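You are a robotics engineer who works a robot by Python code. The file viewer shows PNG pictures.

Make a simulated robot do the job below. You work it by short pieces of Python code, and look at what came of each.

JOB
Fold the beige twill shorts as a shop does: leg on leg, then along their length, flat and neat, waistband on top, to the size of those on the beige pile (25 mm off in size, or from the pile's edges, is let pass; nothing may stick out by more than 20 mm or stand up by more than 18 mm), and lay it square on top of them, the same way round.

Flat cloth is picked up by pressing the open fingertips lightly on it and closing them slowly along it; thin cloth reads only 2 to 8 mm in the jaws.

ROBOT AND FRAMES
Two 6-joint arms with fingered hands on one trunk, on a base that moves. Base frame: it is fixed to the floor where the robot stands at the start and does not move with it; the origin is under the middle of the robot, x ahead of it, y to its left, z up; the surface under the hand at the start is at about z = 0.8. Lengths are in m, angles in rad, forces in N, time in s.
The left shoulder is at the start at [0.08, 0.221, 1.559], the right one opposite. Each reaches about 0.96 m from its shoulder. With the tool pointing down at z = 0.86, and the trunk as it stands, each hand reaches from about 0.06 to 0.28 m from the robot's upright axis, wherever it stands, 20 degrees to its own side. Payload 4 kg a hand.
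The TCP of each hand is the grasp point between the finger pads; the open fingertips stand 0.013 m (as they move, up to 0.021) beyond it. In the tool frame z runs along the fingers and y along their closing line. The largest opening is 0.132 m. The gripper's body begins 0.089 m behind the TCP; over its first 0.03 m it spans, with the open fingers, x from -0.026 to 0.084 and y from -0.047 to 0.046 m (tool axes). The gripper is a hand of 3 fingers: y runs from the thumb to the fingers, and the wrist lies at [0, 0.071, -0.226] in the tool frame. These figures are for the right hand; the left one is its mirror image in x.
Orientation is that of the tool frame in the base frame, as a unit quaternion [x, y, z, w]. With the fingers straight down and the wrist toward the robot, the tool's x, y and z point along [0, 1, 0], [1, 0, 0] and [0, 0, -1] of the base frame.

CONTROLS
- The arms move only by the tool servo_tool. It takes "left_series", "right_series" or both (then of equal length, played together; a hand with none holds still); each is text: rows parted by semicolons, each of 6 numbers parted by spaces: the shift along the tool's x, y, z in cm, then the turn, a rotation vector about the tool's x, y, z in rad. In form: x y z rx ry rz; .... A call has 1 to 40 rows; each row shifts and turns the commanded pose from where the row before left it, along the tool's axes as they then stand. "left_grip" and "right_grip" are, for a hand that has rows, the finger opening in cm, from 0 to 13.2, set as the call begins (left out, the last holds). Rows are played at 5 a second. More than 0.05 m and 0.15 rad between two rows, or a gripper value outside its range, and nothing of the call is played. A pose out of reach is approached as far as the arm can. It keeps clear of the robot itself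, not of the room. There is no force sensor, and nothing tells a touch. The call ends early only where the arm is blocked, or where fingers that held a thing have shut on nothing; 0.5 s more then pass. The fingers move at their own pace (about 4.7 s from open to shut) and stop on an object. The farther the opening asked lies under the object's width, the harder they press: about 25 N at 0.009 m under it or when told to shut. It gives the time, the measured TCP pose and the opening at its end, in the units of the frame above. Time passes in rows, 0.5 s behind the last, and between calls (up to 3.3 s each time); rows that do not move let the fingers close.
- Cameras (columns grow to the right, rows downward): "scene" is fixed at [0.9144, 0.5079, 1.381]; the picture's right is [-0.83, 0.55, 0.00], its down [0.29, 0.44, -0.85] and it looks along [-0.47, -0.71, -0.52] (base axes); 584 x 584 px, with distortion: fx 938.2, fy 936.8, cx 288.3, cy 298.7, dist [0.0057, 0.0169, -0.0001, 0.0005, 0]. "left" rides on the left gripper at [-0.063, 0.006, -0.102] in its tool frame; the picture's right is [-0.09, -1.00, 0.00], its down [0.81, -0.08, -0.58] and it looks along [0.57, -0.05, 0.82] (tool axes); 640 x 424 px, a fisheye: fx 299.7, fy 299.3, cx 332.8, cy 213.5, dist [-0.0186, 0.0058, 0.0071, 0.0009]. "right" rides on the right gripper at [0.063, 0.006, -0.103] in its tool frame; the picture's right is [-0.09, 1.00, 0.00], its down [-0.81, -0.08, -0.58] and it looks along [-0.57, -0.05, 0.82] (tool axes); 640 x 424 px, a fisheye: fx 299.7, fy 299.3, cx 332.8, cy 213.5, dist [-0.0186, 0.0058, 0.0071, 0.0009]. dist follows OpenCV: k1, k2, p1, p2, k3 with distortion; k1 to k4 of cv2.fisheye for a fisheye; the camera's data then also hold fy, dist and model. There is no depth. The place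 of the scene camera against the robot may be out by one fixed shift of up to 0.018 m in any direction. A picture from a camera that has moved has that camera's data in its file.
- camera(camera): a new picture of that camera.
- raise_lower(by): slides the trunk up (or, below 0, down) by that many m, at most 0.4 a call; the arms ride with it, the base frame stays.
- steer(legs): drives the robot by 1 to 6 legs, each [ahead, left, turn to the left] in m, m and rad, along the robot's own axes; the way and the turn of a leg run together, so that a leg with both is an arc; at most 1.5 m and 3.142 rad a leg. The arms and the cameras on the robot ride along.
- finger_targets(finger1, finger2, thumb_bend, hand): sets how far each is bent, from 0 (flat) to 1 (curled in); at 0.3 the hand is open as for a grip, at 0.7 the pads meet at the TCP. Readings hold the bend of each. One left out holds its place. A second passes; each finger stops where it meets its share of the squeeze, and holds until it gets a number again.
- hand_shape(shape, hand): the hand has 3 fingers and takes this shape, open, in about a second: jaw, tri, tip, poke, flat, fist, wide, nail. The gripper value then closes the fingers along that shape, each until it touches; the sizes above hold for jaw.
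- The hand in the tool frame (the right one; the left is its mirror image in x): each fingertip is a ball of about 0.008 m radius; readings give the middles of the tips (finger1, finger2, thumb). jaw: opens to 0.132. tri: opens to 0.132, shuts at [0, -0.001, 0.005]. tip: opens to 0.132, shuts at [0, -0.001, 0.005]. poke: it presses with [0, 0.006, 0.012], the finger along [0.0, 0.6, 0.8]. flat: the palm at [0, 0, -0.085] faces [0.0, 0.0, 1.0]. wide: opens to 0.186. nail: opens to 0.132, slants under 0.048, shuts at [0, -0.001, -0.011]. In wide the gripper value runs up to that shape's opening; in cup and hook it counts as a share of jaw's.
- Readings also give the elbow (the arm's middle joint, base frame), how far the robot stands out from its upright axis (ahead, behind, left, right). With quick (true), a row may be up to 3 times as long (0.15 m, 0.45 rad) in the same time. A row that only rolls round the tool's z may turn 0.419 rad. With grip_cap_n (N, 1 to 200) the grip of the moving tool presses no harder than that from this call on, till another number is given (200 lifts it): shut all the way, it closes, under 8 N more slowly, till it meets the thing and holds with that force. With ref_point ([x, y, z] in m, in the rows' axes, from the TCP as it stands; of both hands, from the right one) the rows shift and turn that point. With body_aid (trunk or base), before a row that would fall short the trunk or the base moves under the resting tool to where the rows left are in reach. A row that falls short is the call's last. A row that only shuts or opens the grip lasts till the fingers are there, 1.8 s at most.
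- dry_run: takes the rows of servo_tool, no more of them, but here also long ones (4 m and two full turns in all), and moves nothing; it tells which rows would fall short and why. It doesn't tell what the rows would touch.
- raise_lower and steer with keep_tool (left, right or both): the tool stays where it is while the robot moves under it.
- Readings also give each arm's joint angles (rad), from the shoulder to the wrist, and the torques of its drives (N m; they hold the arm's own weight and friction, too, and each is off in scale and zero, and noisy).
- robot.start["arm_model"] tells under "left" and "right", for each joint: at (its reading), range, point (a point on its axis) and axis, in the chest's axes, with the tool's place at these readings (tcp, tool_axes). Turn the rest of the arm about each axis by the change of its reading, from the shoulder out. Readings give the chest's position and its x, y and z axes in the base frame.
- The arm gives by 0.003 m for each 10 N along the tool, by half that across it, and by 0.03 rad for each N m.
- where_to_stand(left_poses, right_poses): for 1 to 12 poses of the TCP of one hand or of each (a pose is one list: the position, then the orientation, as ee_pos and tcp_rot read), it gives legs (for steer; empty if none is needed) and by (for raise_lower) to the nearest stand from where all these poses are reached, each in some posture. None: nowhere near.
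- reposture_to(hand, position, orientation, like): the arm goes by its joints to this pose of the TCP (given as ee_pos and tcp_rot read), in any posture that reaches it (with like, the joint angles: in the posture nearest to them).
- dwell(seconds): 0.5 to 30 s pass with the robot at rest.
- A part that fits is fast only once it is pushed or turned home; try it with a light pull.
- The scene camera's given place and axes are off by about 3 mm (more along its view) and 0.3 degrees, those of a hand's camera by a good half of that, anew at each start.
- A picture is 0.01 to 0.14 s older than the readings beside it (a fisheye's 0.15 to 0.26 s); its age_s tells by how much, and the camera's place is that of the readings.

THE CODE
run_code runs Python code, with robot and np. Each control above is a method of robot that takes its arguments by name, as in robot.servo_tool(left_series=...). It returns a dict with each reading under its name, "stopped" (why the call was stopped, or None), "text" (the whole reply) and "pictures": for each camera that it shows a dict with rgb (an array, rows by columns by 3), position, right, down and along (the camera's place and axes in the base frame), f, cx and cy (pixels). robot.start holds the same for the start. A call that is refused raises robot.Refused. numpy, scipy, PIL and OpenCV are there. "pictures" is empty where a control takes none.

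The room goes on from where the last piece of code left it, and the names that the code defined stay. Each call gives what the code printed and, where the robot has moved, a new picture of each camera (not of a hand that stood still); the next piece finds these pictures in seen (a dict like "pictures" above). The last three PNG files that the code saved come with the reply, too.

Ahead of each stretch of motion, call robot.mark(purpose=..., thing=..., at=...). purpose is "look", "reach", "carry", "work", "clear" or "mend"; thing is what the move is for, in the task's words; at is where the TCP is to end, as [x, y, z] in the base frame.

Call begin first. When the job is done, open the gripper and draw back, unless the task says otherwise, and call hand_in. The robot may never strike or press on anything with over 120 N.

Request:
begin()

```text
The code runs in /workdir/runs/start0.
time: 0.0
left_ee_pos: [0.6001, 0.2209, 0.9424]
left_tcp_rot: [0.707, 0.707, 0.001, 0.001]
left_grip_width: 0.132
left_shape: jaw
left_bend: [0.3, 0.3, 0.3]
left_fingertips: [[-0.0129, 0.074, 0.0047], [0.0125, 0.0737, 0.0058], [0.0003, -0.0747, 0.0043]]
left_joint angles: [0.0, 0.672, 0.0, 0.658, 0.0, -2.023, 0.0]
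left_joint torques: [-0.96, 20.73, -1.6, 4.67, 0.0, -0.63, 0.27]
left_elbow: [0.343, 0.221, 1.289]
right_ee_pos: [0.6005, -0.2202, 0.9426]
right_tcp_rot: [0.707, 0.707, -0.001, -0.001]
right_grip_width: 0.132
right_shape: jaw
right_bend: [0.3, 0.3, 0.3]
right_fingertips: [[0.0124, 0.0735, 0.0051], [-0.0118, 0.0741, 0.0053], [0.0008, -0.0752, 0.0041]]
right_joint angles: [-0.002, 0.677, 0.0, 0.648, 0.002, -2.021, 0.002]
right_joint torques: [1.79, 17.98, -0.82, 4.27, 0.08, -0.42, 0.14]
right_elbow: [0.345, -0.221, 1.29]
trunk travel left (down, up): [-0.811, 0.029]
robot x, y, heading: [0.0005, -0.0001, 0.001]
stands out: [0.73, 0.29, 0.29, 0.29]
chest position: [0.0056, 0.0, 1.5586]
chest axes: [[1.0, 0.0, -0.0036], [0.0, 1.0, 0.0], [0.0036, 0.0, 1.0]]
at 0 s; pictures: scene, right, left
```

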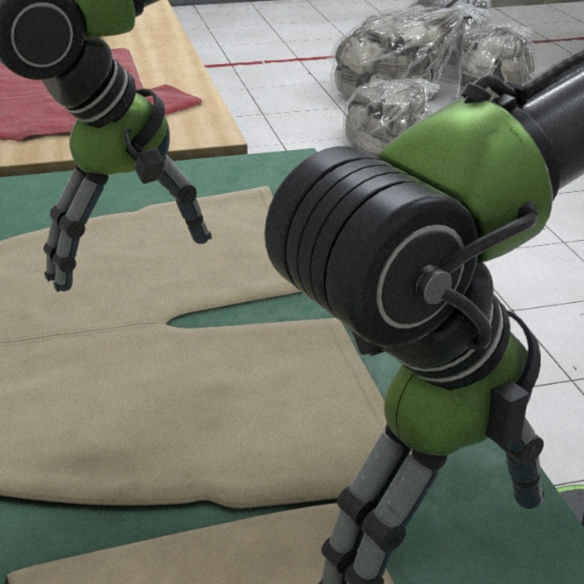

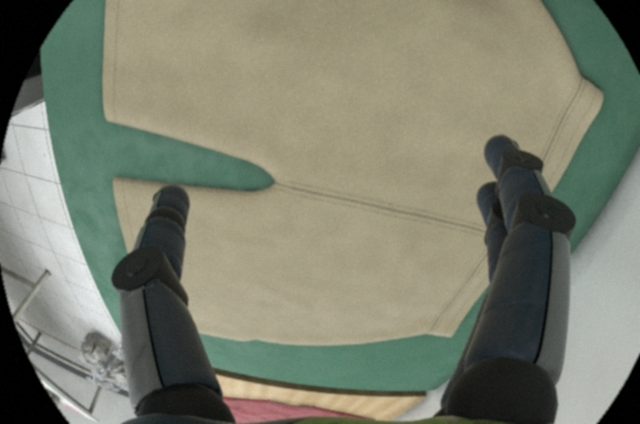

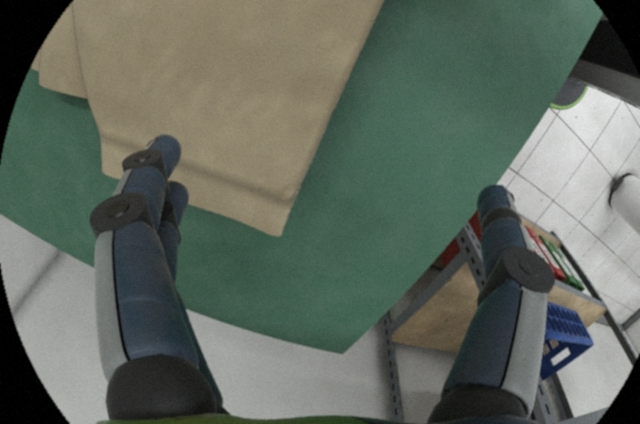

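```python
import numpy as np, cv2, json
from PIL import Image
S=robot.start
for k,v in S.items():
    if k not in('pictures','text'): print(k, v)
for c,p in S['pictures'].items():
    print(c,{k:(v if k!='rgb' else v.shape) for k,v in p.items()})
    Image.fromarray(p['rgb']).resize((p['rgb'].shape[1]*2,p['rgb'].shape[0]*2),Image.LANCZOS).save(f's_{c}.png')
```

```text
stopped None
time 0.0
left_ee_pos [0.6001, 0.2209, 0.9424]
left_tcp_rot [0.707, 0.707, 0.001, 0.001]
left_grip_width 0.132
left_shape jaw
left_bend [0.3, 0.3, 0.3]
left_fingertips [[-0.0129, 0.074, 0.0047], [0.0125, 0.0737, 0.0058], [0.0003, -0.0747, 0.0043]]
left_joint angles [0.0, 0.672, 0.0, 0.658, 0.0, -2.023, 0.0]
left_joint torques [-0.96, 20.73, -1.6, 4.67, 0.0, -0.63, 0.27]
left_elbow [0.343, 0.221, 1.289]
right_ee_pos [0.6005, -0.2202, 0.9426]
right_tcp_rot [0.707, 0.707, -0.001, -0.001]
right_grip_width 0.132
right_shape jaw
right_bend [0.3, 0.3, 0.3]
right_fingertips [[0.0124, 0.0735, 0.0051], [-0.0118, 0.0741, 0.0053], [0.0008, -0.0752, 0.0041]]
right_joint angles [-0.002, 0.677, 0.0, 0.648, 0.002, -2.021, 0.002]
right_joint torques [1.79, 17.98, -0.82, 4.27, 0.08, -0.42, 0.14]
right_elbow [0.345, -0.221, 1.29]
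trunk travel left (down, up) [-0.811, 0.029]
robot x, y, heading [0.0005, -0.0001, 0.001]
stands out [0.73, 0.29, 0.29, 0.29]
chest position [0.0056, 0.0, 1.5586]
chest axes [[1.0, 0.0, -0.0036], [0.0, 1.0, 0.0], [0.0036, 0.0, 1.0]]
arm_model {'left': {'at': [0.00017, 0.67265, 0.0, 0.65729, 0.00017, -2.02336, 0.00052], 'range': [[-1.8675, 1.8675], [-1.15192, 2.16421], [0.0, 0.0], [0.03491, 2.56563], [-2.86234, 2.86234], [-2.00713, 2.00713], [-3.00197, 3.00197]], 'point': [[0.074, 0.2209, 0.104], [0.0744, 0.2209, 0.0004], [0.1448, 0.2209, -0.0873], [0.3387, 0.2209, -0.2683], [0.4361, 0.2209, -0.331], [0.6622, 0.2209, -0.3856], [0.6176, 0.2209, -0.4396]], 'axis': [[-0.0036, 0.0, 1.0], [0.0002, -1.0, 0.0], [0.0, 0.0, 0.0], [0.0002, -1.0, 0.0], [-0.972, -0.0002, 0.2351], [0.0002, -1.0, 0.0002], [0.6365, 0.0003, 0.7713]], 'slides': [False, False, False, False, False, False, False], 'tcp': [0.5933, 0.2209, -0.6118], 'tool_axes': [[-0.0006, 1.0, 0.0001], [1.0, 0.0006, 0.0081], [0.0081, 0.0001, -1.0]]}, 'right': {'at': [-0.00105, 0.67789, 0.0, 0.64787, 0.00105, -2.02144, 0.00175], 'range': [[-1.8675, 1.8675], [-1.15192, 2.16421], [0.0, 0.0], [0.03491, 2.56563], [-2.86234, 2.86234], [-2.00713, 2.00713], [-3.00197, 3.00197]], 'point': [[0.074, -0.2208, 0.104], [0.0744, -0.2208, 0.0004], [0.1453, -0.2207, -0.087], [0.3401, -0.2205, -0.2669], [0.4373, -0.2204, -0.33], [0.6631, -0.2202, -0.3856], [0.6184, -0.2201, -0.4395]], 'axis': [[0.0036, 0.0, -1.0], [0.0011, -1.0, 0.0], [0.0, 0.0, 0.0], [0.0011, -1.0, 0.0], [0.971, 0.0011, -0.2392], [0.0009, -1.0, -0.001], [-0.6382, 0.0002, -0.7699]], 'slides': [False, False, False, False, False, False, False], 'tcp': [0.5937, -0.2201, -0.6116], 'tool_axes': [[0.0004, 1.0, -0.0001], [1.0, -0.0004, 0.006], [0.006, -0.0001, -1.0]]}}
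scene {'position': array([0.9144, 0.5079, 1.381 ]), 'right': array([-0.8346,  0.5508,  0.    ]), 'down': array([ 0.2887,  0.4375, -0.8516]), 'along': array([-0.4691, -0.7108, -0.5241]), 'f': 938.2, 'cx': 288.3, 'cy': 298.7, 'fy': 936.8, 'dist': array([ 0.0057,  0.0169, -0.0001,  0.0005,  0.    ]), 'model': 'radial', 'age_s': 0.081, 'rgb': (584, 584, 3)}
right {'position': array([ 0.6065, -0.156 ,  1.0458]), 'right': array([ 0.9956, -0.0946, -0.001 ]), 'down': array([-0.0768, -0.8142,  0.5754]), 'along': array([-0.0553, -0.5728, -0.8179]), 'f': 299.7, 'cx': 332.8, 'cy': 213.5, 'fy': 299.3, 'dist': array([-0.0186,  0.0058,  0.0071,  0.0009]), 'model': 'fisheye', 'age_s': 0.16, 'rgb': (424, 640, 3)}
left {'position': array([0.6056, 0.1589, 1.0448]), 'right': array([-0.9957, -0.0919, -0.0012]), 'down': array([-0.0758,  0.8146,  0.575 ]), 'along': array([-0.0519,  0.5727, -0.8182]), 'f': 299.7, 'cx': 332.8, 'cy': 213.5, 'fy': 299.3, 'dist': array([-0.0186,  0.0058,  0.0071,  0.0009]), 'model': 'fisheye', 'age_s': 0.172, 'rgb': (424, 640, 3)}
at 0 s; pictures: s_scene.png, s_right.png, s_left.png
```

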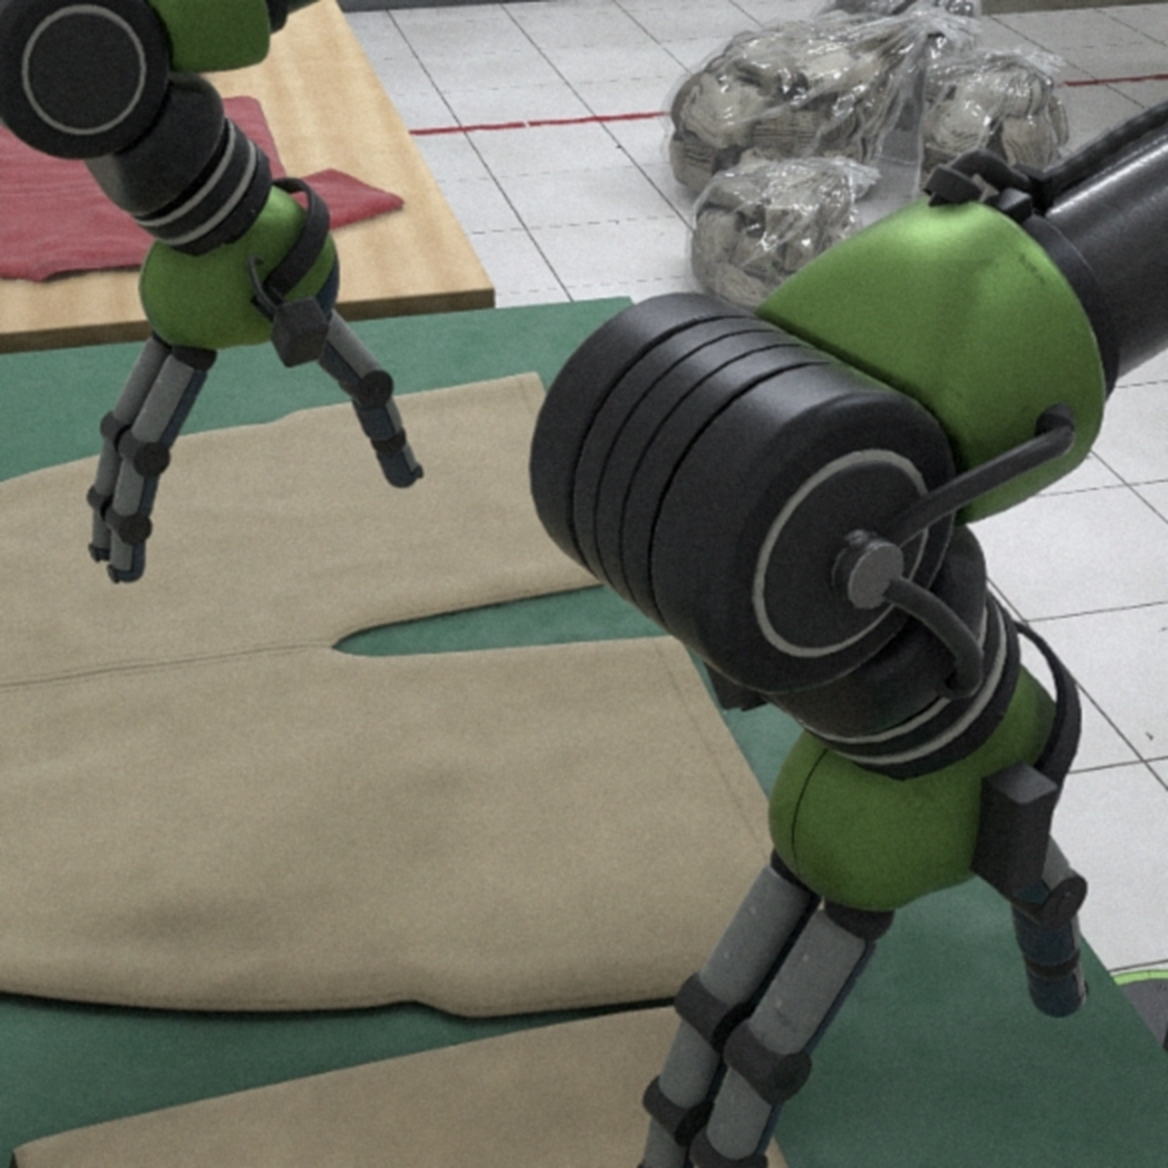

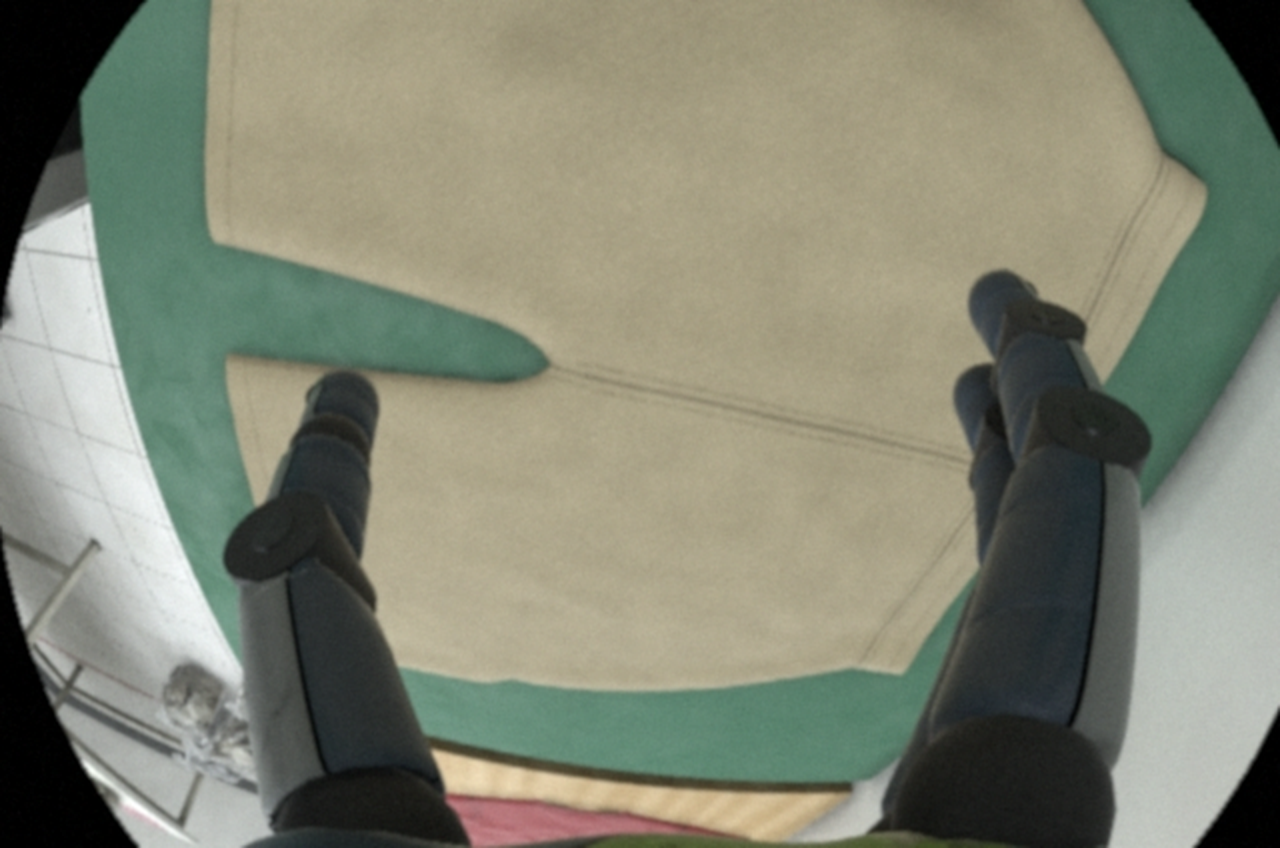

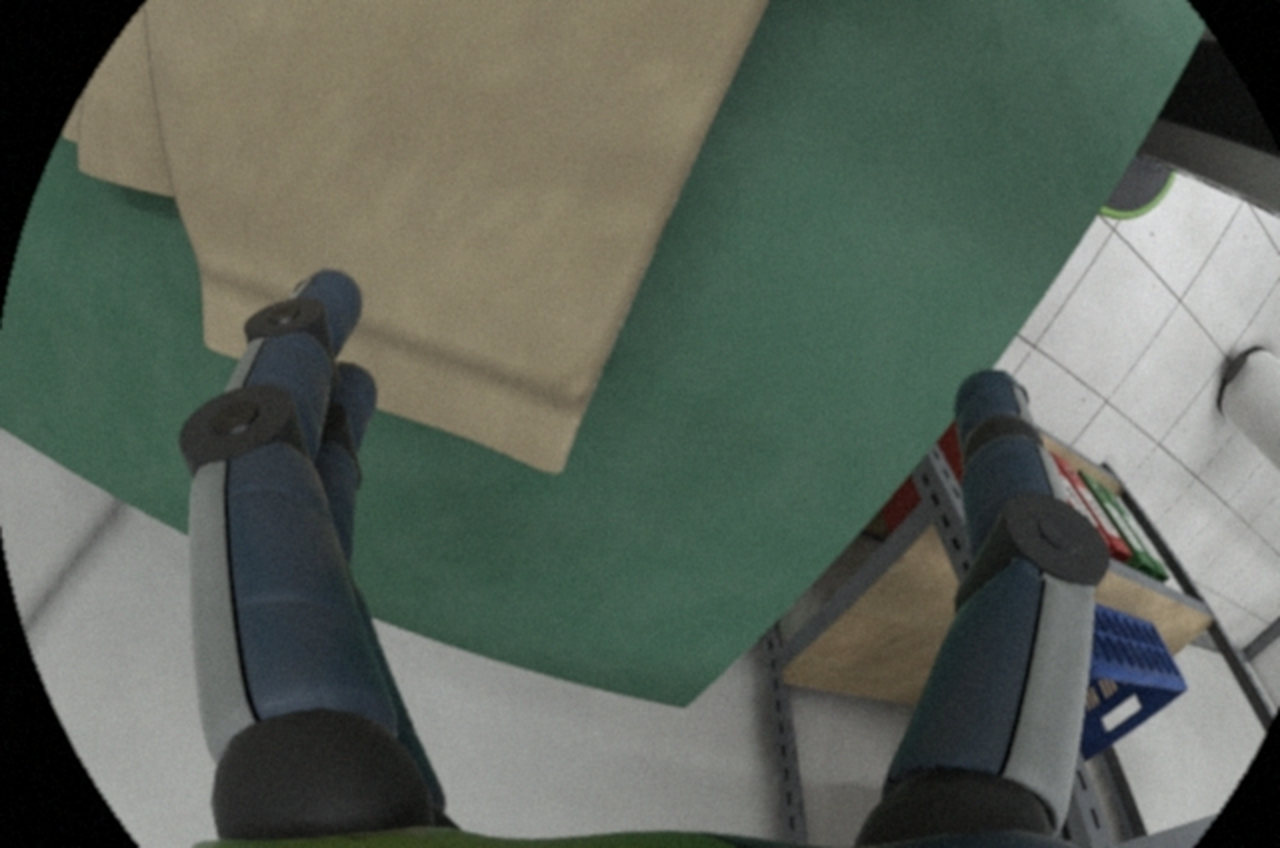

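```python
from scipy.spatial.transform import Rotation as Rot
def camR(p): 
    R=np.array([p['right'],p['down'],p['along']],float)
    U,_,Vt=np.linalg.svd(R); return U@Vt
def proj(p,P):
    P=np.asarray(P,float); sh=P.shape[:-1]
    X=(P.reshape(-1,3)-p['position'])@camR(p).T
    d=np.asarray(p['dist']); fy=p.get('fy',p['f'])
    if p['model']=='fisheye':
        r=np.hypot(X[:,0],X[:,1]); th=np.arctan2(r,X[:,2])
        td=th*(1+d[0]*th**2+d[1]*th**4+d[2]*th**6+d[3]*th**8)
        s=td/np.maximum(r,1e-9); u=p['f']*X[:,0]*s+p['cx']; v=fy*X[:,1]*s+p['cy']
        bad=th>1.35
    else:
        z=np.maximum(X[:,2],1e-6); x=X[:,0]/z;y=X[:,1]/z;r2=x*x+y*y
        k=1+d[0]*r2+d[1]*r2**2+d[4]*r2**3
        u=p['f']*(x*k+2*d[2]*x*y+d[3]*(r2+2*x*x))+p['cx']; v=fy*(y*k+d[2]*(r2+2*y*y)+2*d[3]*x*y)+p['cy']
        bad=X[:,2]<=0
    u[bad]=-1e4;v[bad]=-1e4
    return np.stack([u,v],-1).reshape(*sh,2)
def ray(p,uv):
    uv=np.asarray(uv,float).reshape(-1,2); d=np.asarray(p['dist'],float); fy=p.get('fy',p['f'])
    if p['model']=='fisheye':
        x=(uv[:,0]-p['cx'])/p['f'];y=(uv[:,1]-p['cy'])/fy;td=np.hypot(x,y);th=td.copy()
        for i in range(20):
            f=th*(1+d[0]*th**2+d[1]*th**4+d[2]*th**6+d[3]*th**8)-td
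            th-=f/(1+3*d[0]*th**2+5*d[1]*th**4+7*d[2]*th**6+9*d[3]*th**8)
        s=np.sin(th)/np.maximum(td,1e-9);D=np.stack([x*s,y*s,np.cos(th)],-1)
    else:
        K=np.array([[p['f'],0,p['cx']],[0,fy,p['cy']],[0,0,1]])
        n=cv2.undistortPoints(uv.reshape(-1,1,2),K,d).reshape(-1,2);D=np.c_[n,np.ones(len(n))];D/=np.linalg.norm(D,axis=1)[:,None]
    return D@camR(p)
def back(p,uv,z=0.8):
    D=ray(p,uv);t=(z-p['position'][2])/D[:,2];return (p['position']+D*t[:,None]).squeeze()
def tri(obs):
    A=np.zeros((3,3));b=np.zeros(3);L=[]
    for p,uv in obs:
        d=ray(p,uv)[0];M=np.eye(3)-np.outer(d,d);A+=M;b+=M@p['position'];L.append((M,p['position']))
    X=np.linalg.solve(A,b);return X,[float(np.linalg.norm(M@(X-o))) for M,o in L]
def ortho(p,z=0.8,xr=(0.3,1.0),yr=(-0.65,0.55),res=0.001,grid=True,gain=1.0):
    xs=np.arange(xr[1],xr[0],-res);ys=np.arange(yr[1],yr[0],-res)
    X,Y=np.meshgrid(xs,ys,indexing='ij');uv=proj(p,np.stack([X,Y,np.full_like(X,z)],-1)).astype(np.float32)
    im=cv2.remap(p['rgb'],uv[...,0],uv[...,1],cv2.INTER_CUBIC)
    if gain!=1: im=np.clip(im*gain,0,255).astype(np.uint8)
    if grid:
        o=im.copy()
        for x in np.arange(np.ceil(xr[0]/.05)*.05,xr[1],0.05):
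            r=int(round((xr[1]-x)/res));cv2.line(o,(0,r),(im.shape[1],r),(255,255,0),1)
        for y in np.arange(np.ceil(yr[0]/.05)*.05,yr[1],0.05):
            c=int(round((yr[1]-y)/res));cv2.line(o,(c,0),(c,im.shape[0]),(255,255,0),1)
        im=cv2.addWeighted(o,0.3,im,0.7,0)
        for x in np.arange(np.ceil(xr[0]/.05)*.05,xr[1],0.05):
            r=int(round((xr[1]-x)/res));cv2.putText(im,f'{x:.2f}',(2,r-2),0,0.4,(255,0,0),1)
        for y in np.arange(np.ceil(yr[0]/.05)*.05,yr[1],0.05):
            c=int(round((yr[1]-y)/res));cv2.putText(im,f'{y:.2f}',(c-15,12),0,0.35,(255,0,0),1)
    return im
def save(im,n): Image.fromarray(im).save(n)
P0=S['pictures']
for c in P0: save(ortho(P0[c],xr=(0.25,1.05),yr=(-0.7,0.6)),f'o_{c}.png')
```

```text
at 0 s; pictures: o_scene.png, o_right.png, o_left.png
```

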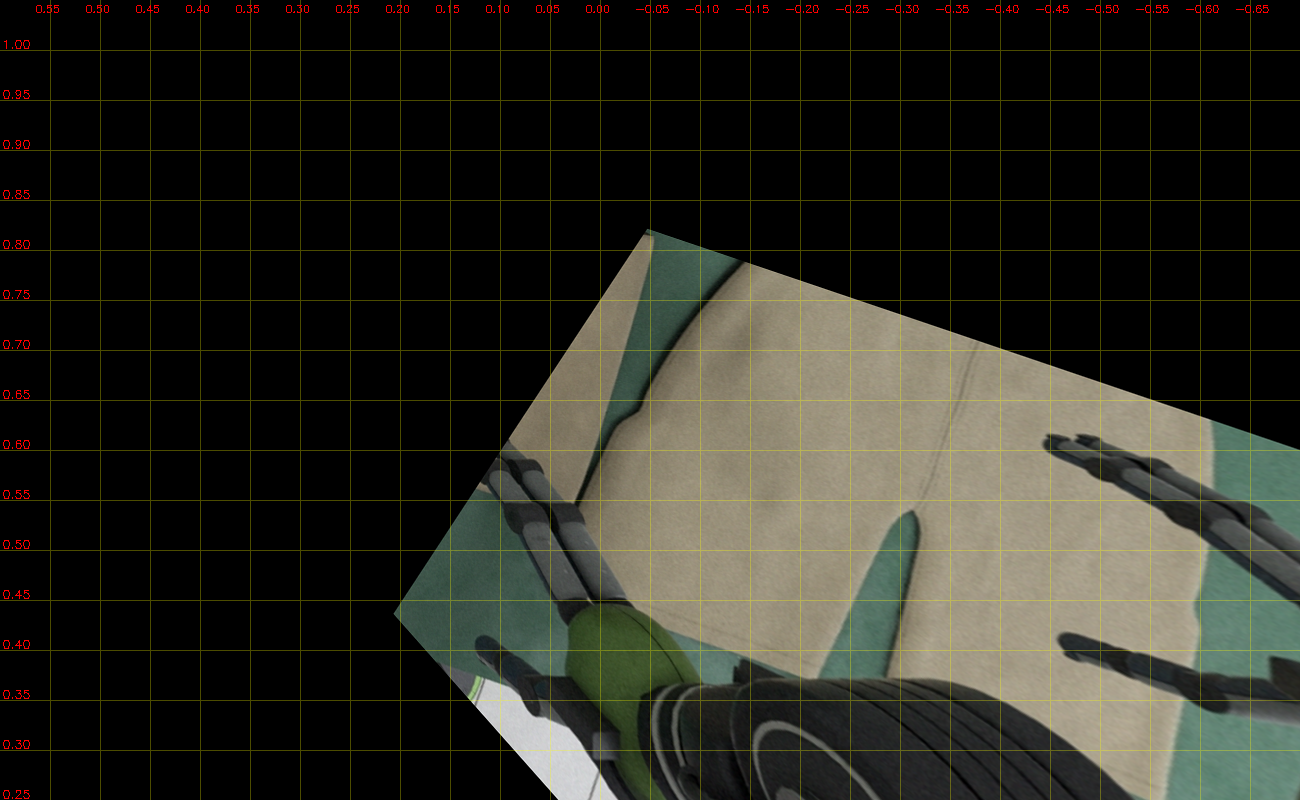

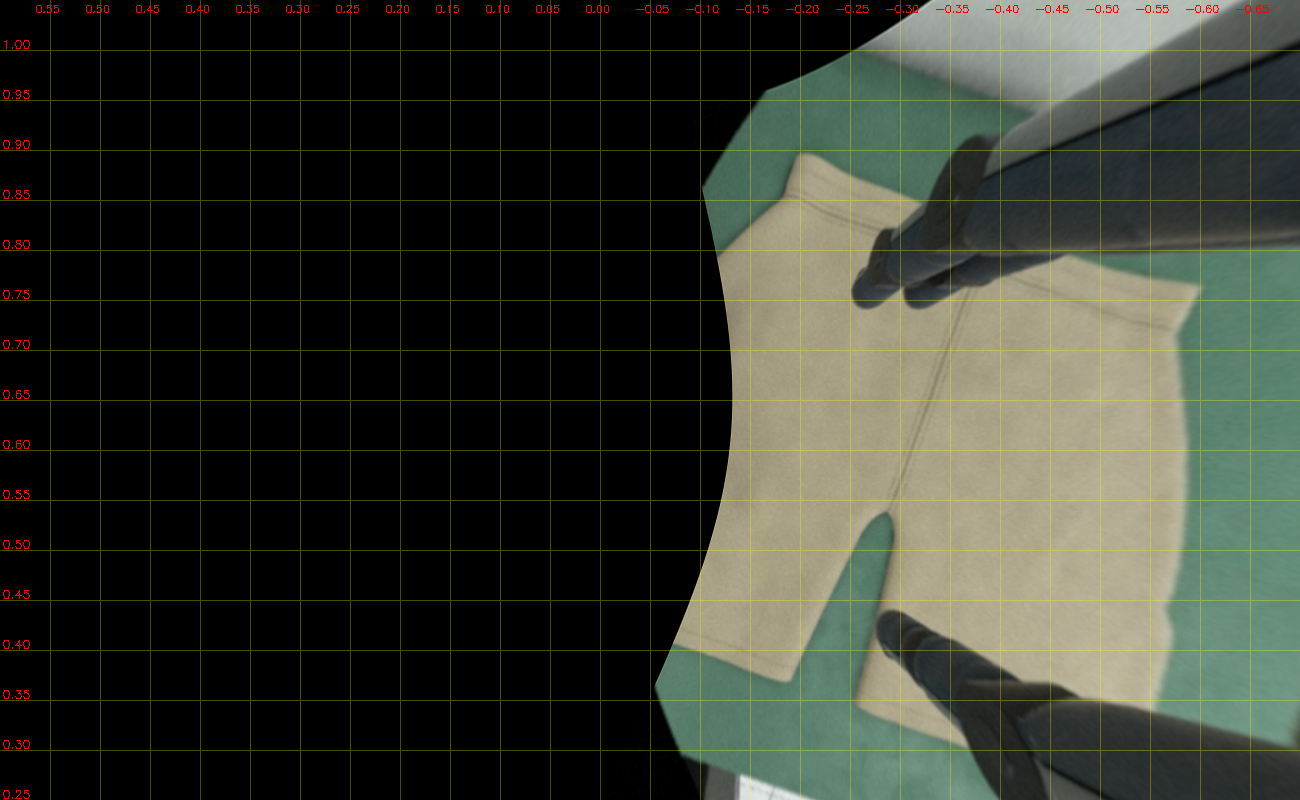

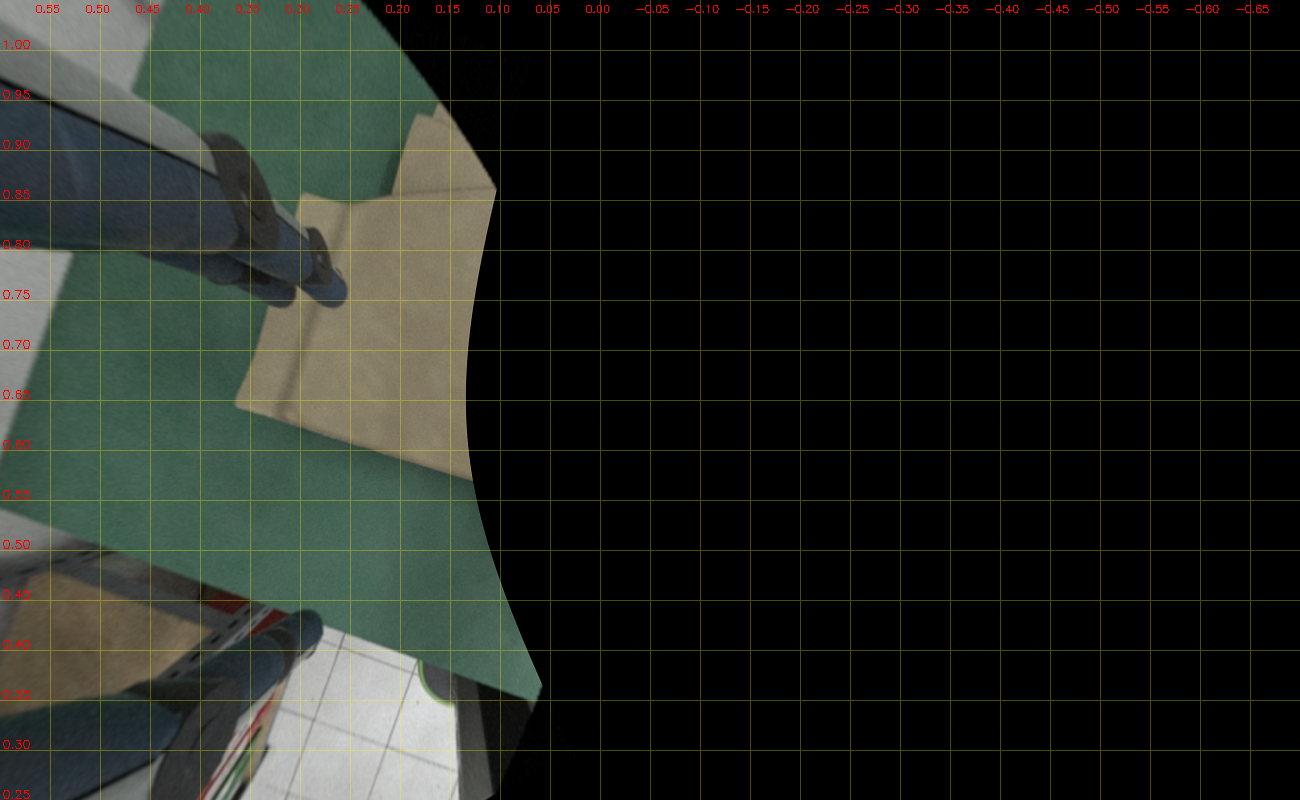

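```python
import time
pr,pl,ps=P0['right'],P0['left'],P0['scene']
# table edge direction
E=back(pl,np.array([[1203,40],[1100,213],[1000,362],[870,520],[780,615],[686,706]])/2-0.25)
print(E.round(3)); d=np.polyfit(E[:,1],E[:,0],1);print('edge slope',np.degrees(np.arctan(d[0])),d)
E=back(pr,np.array([[82,110],[92,215],[118,360],[170,515],[240,665]])/2-0.25);print(E.round(3))
# triangulate crotch, etc
print('crotch',tri([(pr,np.array([551,366])/2-.25),(ps,np.array([332,647])/2-.25)]))
print('bump',tri([(pr,np.array([510,680])/2-.25),(ps,np.array([285,418])/2-.25)]))
for n,uv in dict(wl=(1206,187),wl2=(1162,152),wr=(903,673),wr2=(855,668),crotch=(551,366),hli=(213,241),hri=(227,354),seam=(968,463)).items():
    print(n,back(pr,np.array(uv)/2-.25,0.803).round(3))
for n,uv in dict(hro=(540,374),crotch=(332,647),hli=(680,637),seam=(0,686),pilefar=(12,1143),pilenear=(672,1006),tabcorner=(630,296)).items():
    print(n,back(ps,np.array(uv)/2-.25,0.803).round(3))
for z in (0.05,0.15,0.3): print(z,back(pl,np.array([[1172,175],[1160,200],[1130,216],[1103,212]])/2,z).round(3).tolist(), back(ps,np.array([[1115,975],[1168,972]])/2,z).round(3).tolist())
```

```text
[[0.348 0.073 0.8  ]
 [0.39  0.182 0.8  ]
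 [0.421 0.273 0.8  ]
 [0.464 0.386 0.8  ]
 [0.498 0.479 0.8  ]
 [0.547 0.613 0.8  ]]
edge slope 20.21562299637328 [0.36823798 0.32162746]
[[ 0.295 -0.089  0.8  ]
 [ 0.274 -0.147  0.8  ]
 [ 0.239 -0.241  0.8  ]
 [ 0.195 -0.375  0.8  ]
 [ 0.117 -0.589  0.8  ]]
crotch (array([ 0.55030254, -0.27635358,  0.82416299]), [0.005168145541608894, 0.005168145541608838])
bump (array([ 0.49271155, -0.44617118,  0.87505886]), [0.004223309870680516, 0.004223309870680501])
wl [ 0.891 -0.197  0.803]
wl2 [ 0.851 -0.183  0.803]
wr [ 0.763 -0.593  0.803]
wr2 [ 0.717 -0.573  0.803]
crotch [ 0.54  -0.286  0.803]
hli [ 0.372 -0.189  0.803]
hri [ 0.35  -0.253  0.803]
seam [ 0.759 -0.367  0.803]
hro [ 0.248 -0.551  0.803]
crotch [ 0.542 -0.308  0.803]
hli [ 0.372 -0.208  0.803]
seam [ 0.711 -0.373  0.803]
pilefar [ 0.814 -0.053  0.803]
pilenear [0.549 0.029 0.803]
tabcorner [ 0.109 -0.636  0.803]
0.05 [[-0.45, 0.117, 0.05], [-0.436, 0.179, 0.05], [-0.361, 0.237, 0.05], [-0.281, 0.249, 0.05]] [[-0.33, -0.382, 0.05], [-0.378, -0.355, 0.05]]
0.15 [[-0.344, 0.121, 0.15], [-0.331, 0.177, 0.15], [-0.264, 0.229, 0.15], [-0.192, 0.24, 0.15]] [[-0.236, -0.315, 0.15], [-0.281, -0.29, 0.15]]
0.3 [[-0.185, 0.127, 0.3], [-0.174, 0.174, 0.3], [-0.118, 0.217, 0.3], [-0.058, 0.227, 0.3]] [[-0.096, -0.215, 0.3], [-0.135, -0.193, 0.3]]
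at 0 s; pictures: none, as the robot has not moved
```

```python
def pose(r,h): return np.array(r[h+'_ee_pos'],float),Rot.from_quat(r[h+'_tcp_rot']).as_matrix()
def tips(r,h):
    p,R=pose(r,h);return p+np.array(r[h+'_fingertips'])@R.T
def crop(p,c,w=40,s=8,pts=None):
    x0=int(c[0]-w);y0=int(c[1]-w)
    im=np.array(Image.fromarray(p['rgb']).crop((x0,y0,x0+2*w,y0+2*w)).resize((2*w*s,2*w*s),Image.BICUBIC))
    im=np.clip(255*(im/255.)**0.7,0,255).astype(np.uint8)
    if pts is not None:
        for P in pts:
            q=proj(p,P);rad=0.008/np.linalg.norm(P-p['position'])*p['f']*s
            cv2.circle(im,(int((q[0]-x0+.5)*s),int((q[1]-y0+.5)*s)),int(rad),(255,0,0),1)
    return im,(x0,y0)
T=np.r_[tips(S,'right'),tips(S,'left')]
print(proj(ps,T))
ims=[crop(ps,proj(ps,T[i]),w=35,s=6,pts=T) for i in (0,2,5)]
print([i[1] for i in ims]);save(np.hstack([i[0] for i in ims]),'a.png')
ims=[crop(pr,proj(pr,T[i]),w=50,s=4,pts=T[:3])[0] for i in (0,2)]+[crop(pl,proj(pl,T[i]),w=50,s=4,pts=T[3:])[0] for i in (3,5)]
save(np.hstack(ims),'b.png')
```

```text
[[ 75.66576253 293.61830284]
 [ 64.92030124 282.70063484]
 [211.89721302 244.54185897]
 [347.82935821 595.64687028]
 [374.49296695 625.99432696]
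 [541.57779635 510.44888145]]
[(40, 258), (176, 209), (506, 475)]
at 0 s; pictures: a.png, b.png
```

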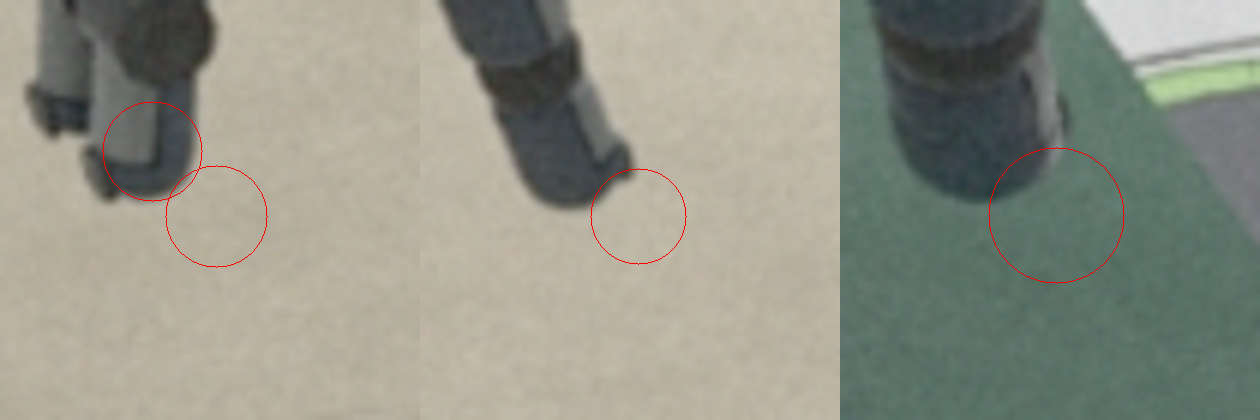

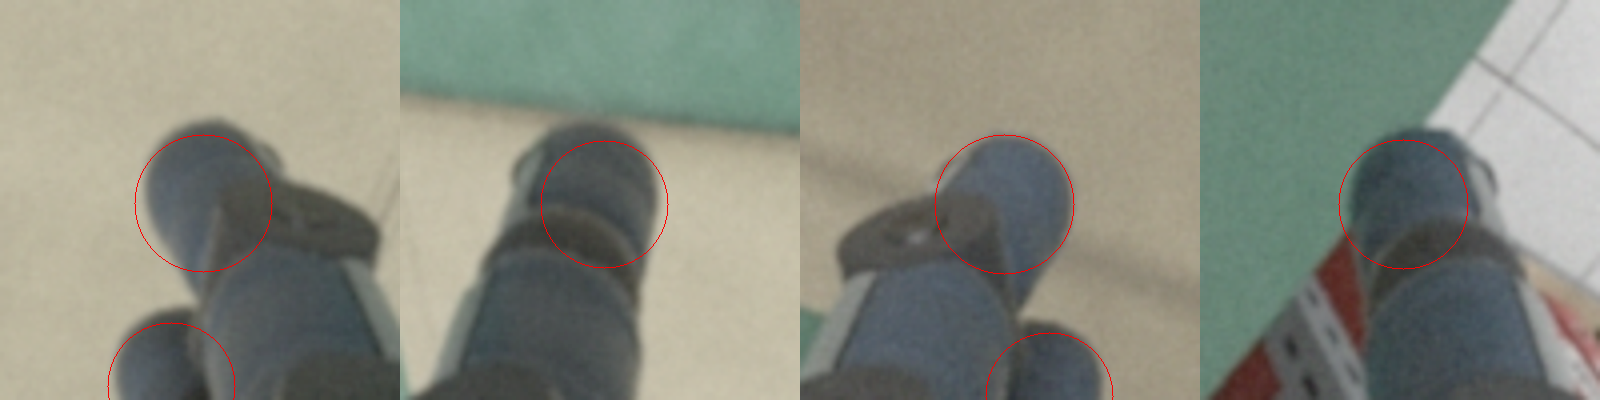

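```python
from scipy.optimize import least_squares
SCobs=[(T[0],(63.3,282.2)),(T[2],(200,235.2)),(T[5],(528.3,495.8))]
def scadj(p,x):
    q=dict(p);q['position']=np.array(p['position'])+x[:3];R=camR(p)@Rot.from_rotvec(x[3:6]).as_matrix().T
    q['right'],q['down'],q['along']=R;return q
def fitsc():
    def f(x):
        q=scadj(ps,x);return np.r_[np.concatenate([(proj(q,P)-uv)/1.0 for P,uv in SCobs]),x[:3]/0.011,x[3:]/0.004]
    r=least_squares(f,np.zeros(6));print(r.x.round(4),r.fun.round(1));return r.x
SCX=fitsc()
def sc(p): return scadj(p,SCX)
print('crotch',tri([(pr,np.array([551,366])/2-.25),(sc(ps),np.array([332,647])/2-.25)]))
print('hli',tri([(pr,np.array([213,241])/2-.25),(sc(ps),np.array([680,637])/2-.25)]))
AM=S['arm_model']
def fk(h,q,chest=np.array([0.0056,0,1.5586]),CR=np.eye(3),allp=False):
    m=AM[h];Rm=np.eye(3);t=np.zeros(3);pts=[]
    for i in range(7):
        a=np.array(m['axis'][i],float);p=np.array(m['point'][i],float)
        pts.append(Rm@p+t)
        if np.linalg.norm(a)<.5: continue
        Ri=Rot.from_rotvec(a/np.linalg.norm(a)*(q[i]-m['at'][i])).as_matrix()
        t=t+Rm@(p-Ri@p);Rm=Rm@Ri
    P=chest+CR@(Rm@np.array(m['tcp'])+t);R=CR@Rm@np.array(m['tool_axes']).T
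    if allp: return P,R,chest+np.array(pts)@CR.T
    return P,R
def ik(h,P,R,q0,chest,CR):
    m=AM[h];rg=np.array(m['range']);idx=[0,1,3,4,5,6]
    def f(x):
        q=np.zeros(7);q[idx]=x;p,r=fk(h,q,chest,CR)
        return np.r_[p-P,0.3*Rot.from_matrix(r@R.T).as_rotvec()]
    x0=np.clip(np.array(q0)[idx],rg[idx,0]+1e-3,rg[idx,1]-1e-3)
    r=least_squares(f,x0,bounds=(rg[idx,0],rg[idx,1]),max_nfev=60);q=np.zeros(7);q[idx]=r.x
    return q,np.linalg.norm(r.fun)
print(fk('left',S['left_joint angles'],allp=True))
print(robot.dry_run.__doc__)
```

```text
[-0.0052  0.0065 -0.0107 -0.      0.0011 -0.003 ] [-0.2  0.6  0.7 -0.8 -0.3  0.1 -0.5  0.6 -1.  -0.   0.3 -0.7]
crotch (array([ 0.53976991, -0.28590336,  0.80289178]), [0.00015712571524393007, 0.0001571257152439343])
hli (array([ 0.37187635, -0.18905827,  0.80221472]), [0.0004636970143936578, 0.0004636970143937891])
(array([0.59882733, 0.22080502, 0.94661875]), array([[ 1.10487267e-05,  9.99996690e-01,  8.52007644e-03],
       [ 1.00000018e+00, -9.68383166e-06, -7.00777791e-05],
       [-6.51238831e-05,  8.52001864e-03, -9.99996512e-01]]), array([[0.0796    , 0.2209    , 1.6626    ],
       [0.08      , 0.2209    , 1.559     ],
       [0.15034298, 0.22088808, 1.47125426],
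       [0.34412529, 0.22085522, 1.29012826],
       [0.44152905, 0.2208387 , 1.22743411],
       [0.66763232, 0.22080029, 1.17284766],
       [0.623055  , 0.22081861, 1.11882894]]))
None
at 0 s; pictures: none, as the robot has not moved
```

```python
TH=np.radians(-20.2)
U=np.array([np.cos(TH),np.sin(TH),0]);V=np.array([-np.sin(TH),np.cos(TH),0]);Z=np.array([0,0,1.])
TB=np.array([U,V,Z]).T
def W(u,v,z): return TB@np.array([u,v,z])
def toT(P): return np.asarray(P)@TB
def toolR(psi,tilt_u=0,tilt_v=0):
    # psi: direction of tool y in table frame (deg); tilt_v: fingers lean toward +v (deg); tilt_u: toward +u
    a=np.radians(psi);y=np.array([np.cos(a),np.sin(a),0]);z=np.array([0,0,-1.]);x=np.cross(y,z)
    R=np.array([x,y,z]).T
    R=Rot.from_rotvec([np.radians(tilt_v),0,0]).as_matrix()@Rot.from_rotvec([0,-np.radians(tilt_u),0]).as_matrix()@R
    return TB@R
def pl7(P,R): return [float(a) for a in np.r_[P,Rot.from_matrix(R).as_quat()]]
for psi in (90,-90):
    A=[pl7(W(0.88,-0.28,0.82),toolR(psi)),pl7(W(0.88,0.11,0.82),toolR(psi))]
    B=[pl7(W(0.44,-0.39,0.82),toolR(psi)),pl7(W(0.44,0.22,0.82),toolR(psi))]
    for l,r in((A,B),(B,A)):
        o=robot.where_to_stand(left_poses=l,right_poses=r);print(psi,l is A,o['text'])
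o=robot.where_to_stand(left_poses=[pl7(W(1.3,0.1,0.85),toolR(90))]);print(o['text'])
```

```text
90 True legs: None
by: None
90 False legs: [[0.225, -0.075, 0.0]]
by: -0.2
-90 True legs: None
by: None
-90 False legs: None
by: None
legs: None
by: None
at 0 s; pictures: scene
```

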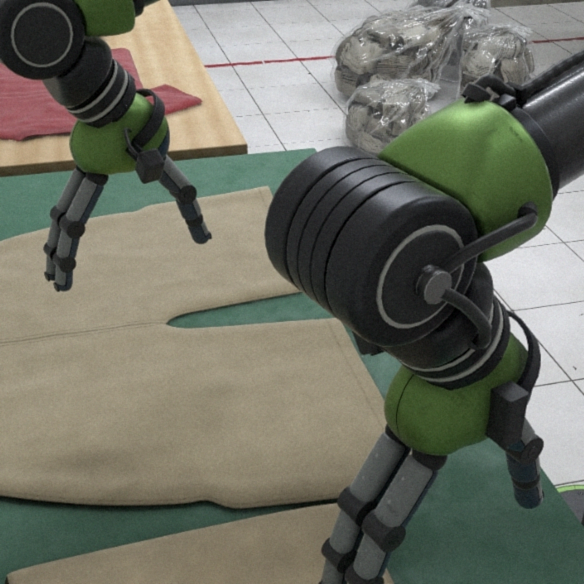

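```python
for u in (0.85,0.9,0.95,1.0,1.05,1.1,1.15,1.2):
    o=robot.where_to_stand(left_poses=[pl7(W(u,0.1,0.85),toolR(90))]);print(u,o['legs'],o['by'])
for u in (-1.0,-1.4):
    o=robot.where_to_stand(left_poses=[pl7(W(u,0.1,0.85),toolR(90))]);print(u,o['legs'],o['by'])
```

```text
0.85 [[0.3, -0.075, 0.0], [0.0, 0.0, -0.262]] -0.2
0.9 [[0.3, -0.075, 0.0], [0.0, 0.0, -0.262]] -0.3
0.95 [[0.3, -0.075, 0.0], [0.0, 0.0, -0.524]] -0.3
1.0 [[0.3, -0.075, 0.0], [0.0, 0.0, -0.524]] -0.4
1.05 [[0.3, -0.075, 0.0], [0.0, 0.0, -0.524]] -0.4
1.1 [[0.225, -0.075, 0.0], [0.0, 0.0, -1.047]] -0.4
1.15 None None
1.2 None None
-1.0 [[-0.3, 0.075, 0.0], [0.0, 0.0, 1.047]] -0.2
-1.4 [[-0.675, 0.225, 0.0], [0.0, 0.0, 1.047]] -0.2
at 0 s; pictures: scene
```

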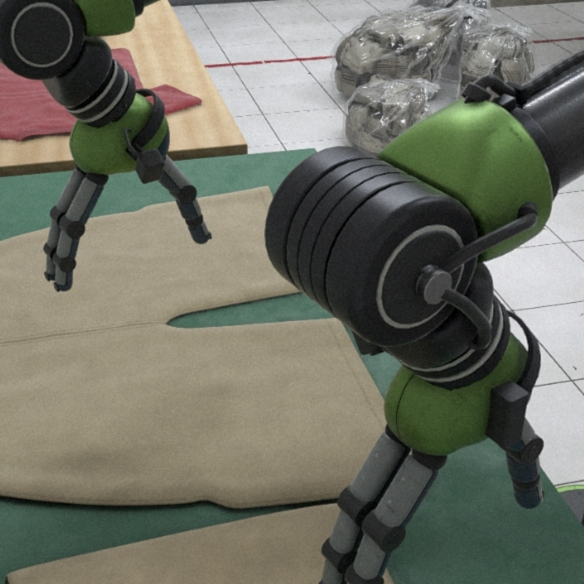

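```python
def Rz(a): c,s=np.cos(a),np.sin(a);return np.array([[c,-s,0],[s,c,0],[0,0,1]])
def Ry(a): c,s=np.cos(a),np.sin(a);return np.array([[c,0,s],[0,1,0],[-s,0,c]])
def Rx(a): c,s=np.cos(a),np.sin(a);return np.array([[1,0,0],[0,c,-s],[0,s,c]])
GEO={}
for h in('left','right'):
    P,R,pts=fk(h,np.zeros(7),np.zeros(3),np.eye(3),True)
    Sh=pts[1];e=pts[3]-Sh;w=pts[5]-pts[3]
    U_,_,Vt=np.linalg.svd(R);R=U_@Vt
    GEO[h]=dict(S=Sh,L1=np.hypot(e[0],e[2]),a1=np.arctan2(e[0],-e[2]),L2=np.hypot(w[0],w[2]),a2=np.arctan2(w[0],-w[2]),R0=R,wt=R.T@(pts[5]-P),s=1 if h=='left' else -1)
    print(h,GEO[h])
RG=np.array(AM['left']['range'])
def aik(h,P,R,base):
    # base=(x,y,heading,chest z); returns list of (q,margin,pts)
    g=GEO[h];CR=Rz(base[2]);c=np.array([base[0],base[1],base[3]])+CR@np.array([0.0056,0,0])
    Wp=P+R@g['wt'];d=CR.T@(Wp-c)-g['S'];Rl=CR.T@R
    r=np.hypot(d[0],d[1]);D=np.hypot(r,d[2]);ext=g['L1']+g['L2']-0.012-D
    if ext<-0.005: return []
    out=[]
    for yaw,rr in((np.arctan2(d[1],d[0]),r),(np.arctan2(-d[1],-d[0]),-r)):
        if abs(yaw)>1.95: continue
        b=np.arccos(np.clip((D*D-g['L1']**2-g['L2']**2)/(2*g['L1']*g['L2']),-1,1))
        t1=np.arctan2(rr,-d[2])-np.arctan2(g['L2']*np.sin(b),g['L1']+g['L2']*np.cos(b))
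        q2=t1-g['a1'];q4=t1+b-g['a2']-q2
        M=(Rz(yaw)@Ry(-(q2+q4))).T@Rl@g['R0'].T
        El=c+CR@(g['S']+Rz(yaw)@np.array([np.sin(t1),0,-np.cos(t1)])*g['L1'])
        for sg in(1,-1):
            be=sg*np.arccos(np.clip(M[2,2],-1,1));al=np.arctan2(sg*M[1,2],sg*M[0,2]);ga=np.arctan2(sg*M[2,1],-sg*M[2,0])
            q=np.array([g['s']*yaw,q2,0,q4,g['s']*al,-be,g['s']*ga])
            mg=np.minimum(q-RG[:,0],RG[:,1]-q);mg[2]=9
            out.append((q,min(mg.min(),ext*8,r*3),np.array([c+CR@g['S'],El,Wp,P-R[:,2]*0.11,P]),sg))
    return out
for h in('left','right'):
    for s in aik(h,*pose(S,h),(0,0,0,1.5586)): print(h,s[0].round(3),round(s[1],3),s[3])
def segd(a,b,c,d):
    t=np.linspace(0,1,7)[:,None];A=a+(b-a)*t;e=d-c;s=np.clip((A-c)@e/(e@e),0,1)[:,None];return np.linalg.norm(A-c-s*e,axis=1).min()
RAD=[0.065,0.065,0.06,0.04]
def clear(p1,p2): return min(segd(p1[i],p1[i+1],p2[j],p2[j+1])-RAD[i]-RAD[j] for i in range(4) for j in range(4))
def evalpath(h,path,base,sg=1):
    m=9;pts=[];ql=None;qs=[]
    for P,R in path:
        s=[x for x in aik(h,P,R,base) if x[3]==sg]
        if not s: return -9,None,None
        s=max(s,key=lambda x:x[1]);m=min(m,s[1],(s[2][1][2]-0.88)*5)
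        if ql is not None and np.abs(s[0]-ql).max()>2.0: m=min(m,-1)
        ql=s[0];pts.append(s[2]);qs.append(ql)
    return m,pts,np.array(qs)
def baseT(u,v,hd,z): p=W(u,v,0);return (p[0],p[1],TH+np.radians(hd),z)
VC=-0.0825
def fold1(u,d,psi,tilt,lean=0,n=7):
    out=[]
    for s in np.linspace(-1,1,n):
        out.append((W(u,VC+d*s,0.82+d*(1-abs(s))),toolR(psi,lean,-tilt*(s+1)/2)))
    return out
res=[]
import itertools
t0=time.time()
for bu,bv,hd,bz in itertools.product((0.05,0.1,0.15,0.2),(-0.3,-0.2,-0.1,0,0.1),(-60,-40,-20,0,20,40,60),(1.2,1.28,1.36,1.44)):
    b=baseT(bu,bv,hd,bz)
    for far,near in(('right','left'),('left','right')):
        A=[(psi,)+evalpath(far,fold1(0.87,0.195,psi,35),b) for psi in(90,-90)]
        A=[a for a in A if a[1]>0]
        if not A: continue
        B=[(psi,)+evalpath(near,fold1(0.45,0.31,psi,35),b) for psi in(90,-90)]
        for a in A:
            for bb in B:
                if bb[1]>0:
                    cl=min(clear(x,y) for x,y in zip(a[2],bb[2]))
                    res.append((round(min(a[1],bb[1],cl*4),3),bu,bv,hd,bz,far,a[0],bb[0],round(a[1],2),round(bb[1],2),round(cl,3)))
res.sort(reverse=True);print(time.time()-t0,len(res))
for r in res[:30]: print(r)
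```

```text
left {'S': array([0.0744, 0.2209, 0.0004]), 'L1': np.float64(0.376900752656153), 'a1': np.float64(0.10449318562101362), 'L2': np.float64(0.3441097736160687), 'a2': np.float64(-0.10699606215237362), 'R0': array([[-3.23503238e-05,  7.63862175e-01,  6.45379405e-01],
       [ 9.99999997e-01,  7.10160100e-05, -3.39275162e-05],
       [-7.17482166e-05,  6.45379402e-01, -7.63862175e-01]]), 'wt': array([-1.92818579e-05,  7.07299022e-02, -2.25634502e-01]), 's': 1}
right {'S': array([ 0.0744    , -0.22080003,  0.0004    ]), 'L1': np.float64(0.37688973172070306), 'a1': np.float64(0.10450661558248403), 'L2': np.float64(0.3441202877331284), 'a2': np.float64(-0.10713570996670413), 'R0': array([[-1.28987388e-04,  7.63758386e-01,  6.45502216e-01],
       [ 9.99999991e-01,  7.76120361e-05,  1.07994274e-04],
       [ 3.23827911e-05,  6.45502224e-01, -7.63758390e-01]]), 'wt': array([-9.45752088e-05,  7.07546500e-02, -2.25579627e-01]), 's': -1}
left [-0.     0.699  0.     0.595 -0.    -1.992 -0.   ] 0.009 1
left [-0.     0.699  0.     0.595  3.142  1.992  3.142] -0.279 -1
right [-1.000e-03  7.110e-01  0.000e+00  5.720e-01  1.000e-03 -1.987e+00
  1.000e-03] -0.003 1
right [-1.000e-03  7.110e-01  0.000e+00  5.720e-01 -3.141e+00  1.987e+00
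 -3.141e+00] -0.279 -1
0.8898050785064697 0
at 0 s; pictures: none, as the robot has not moved
```

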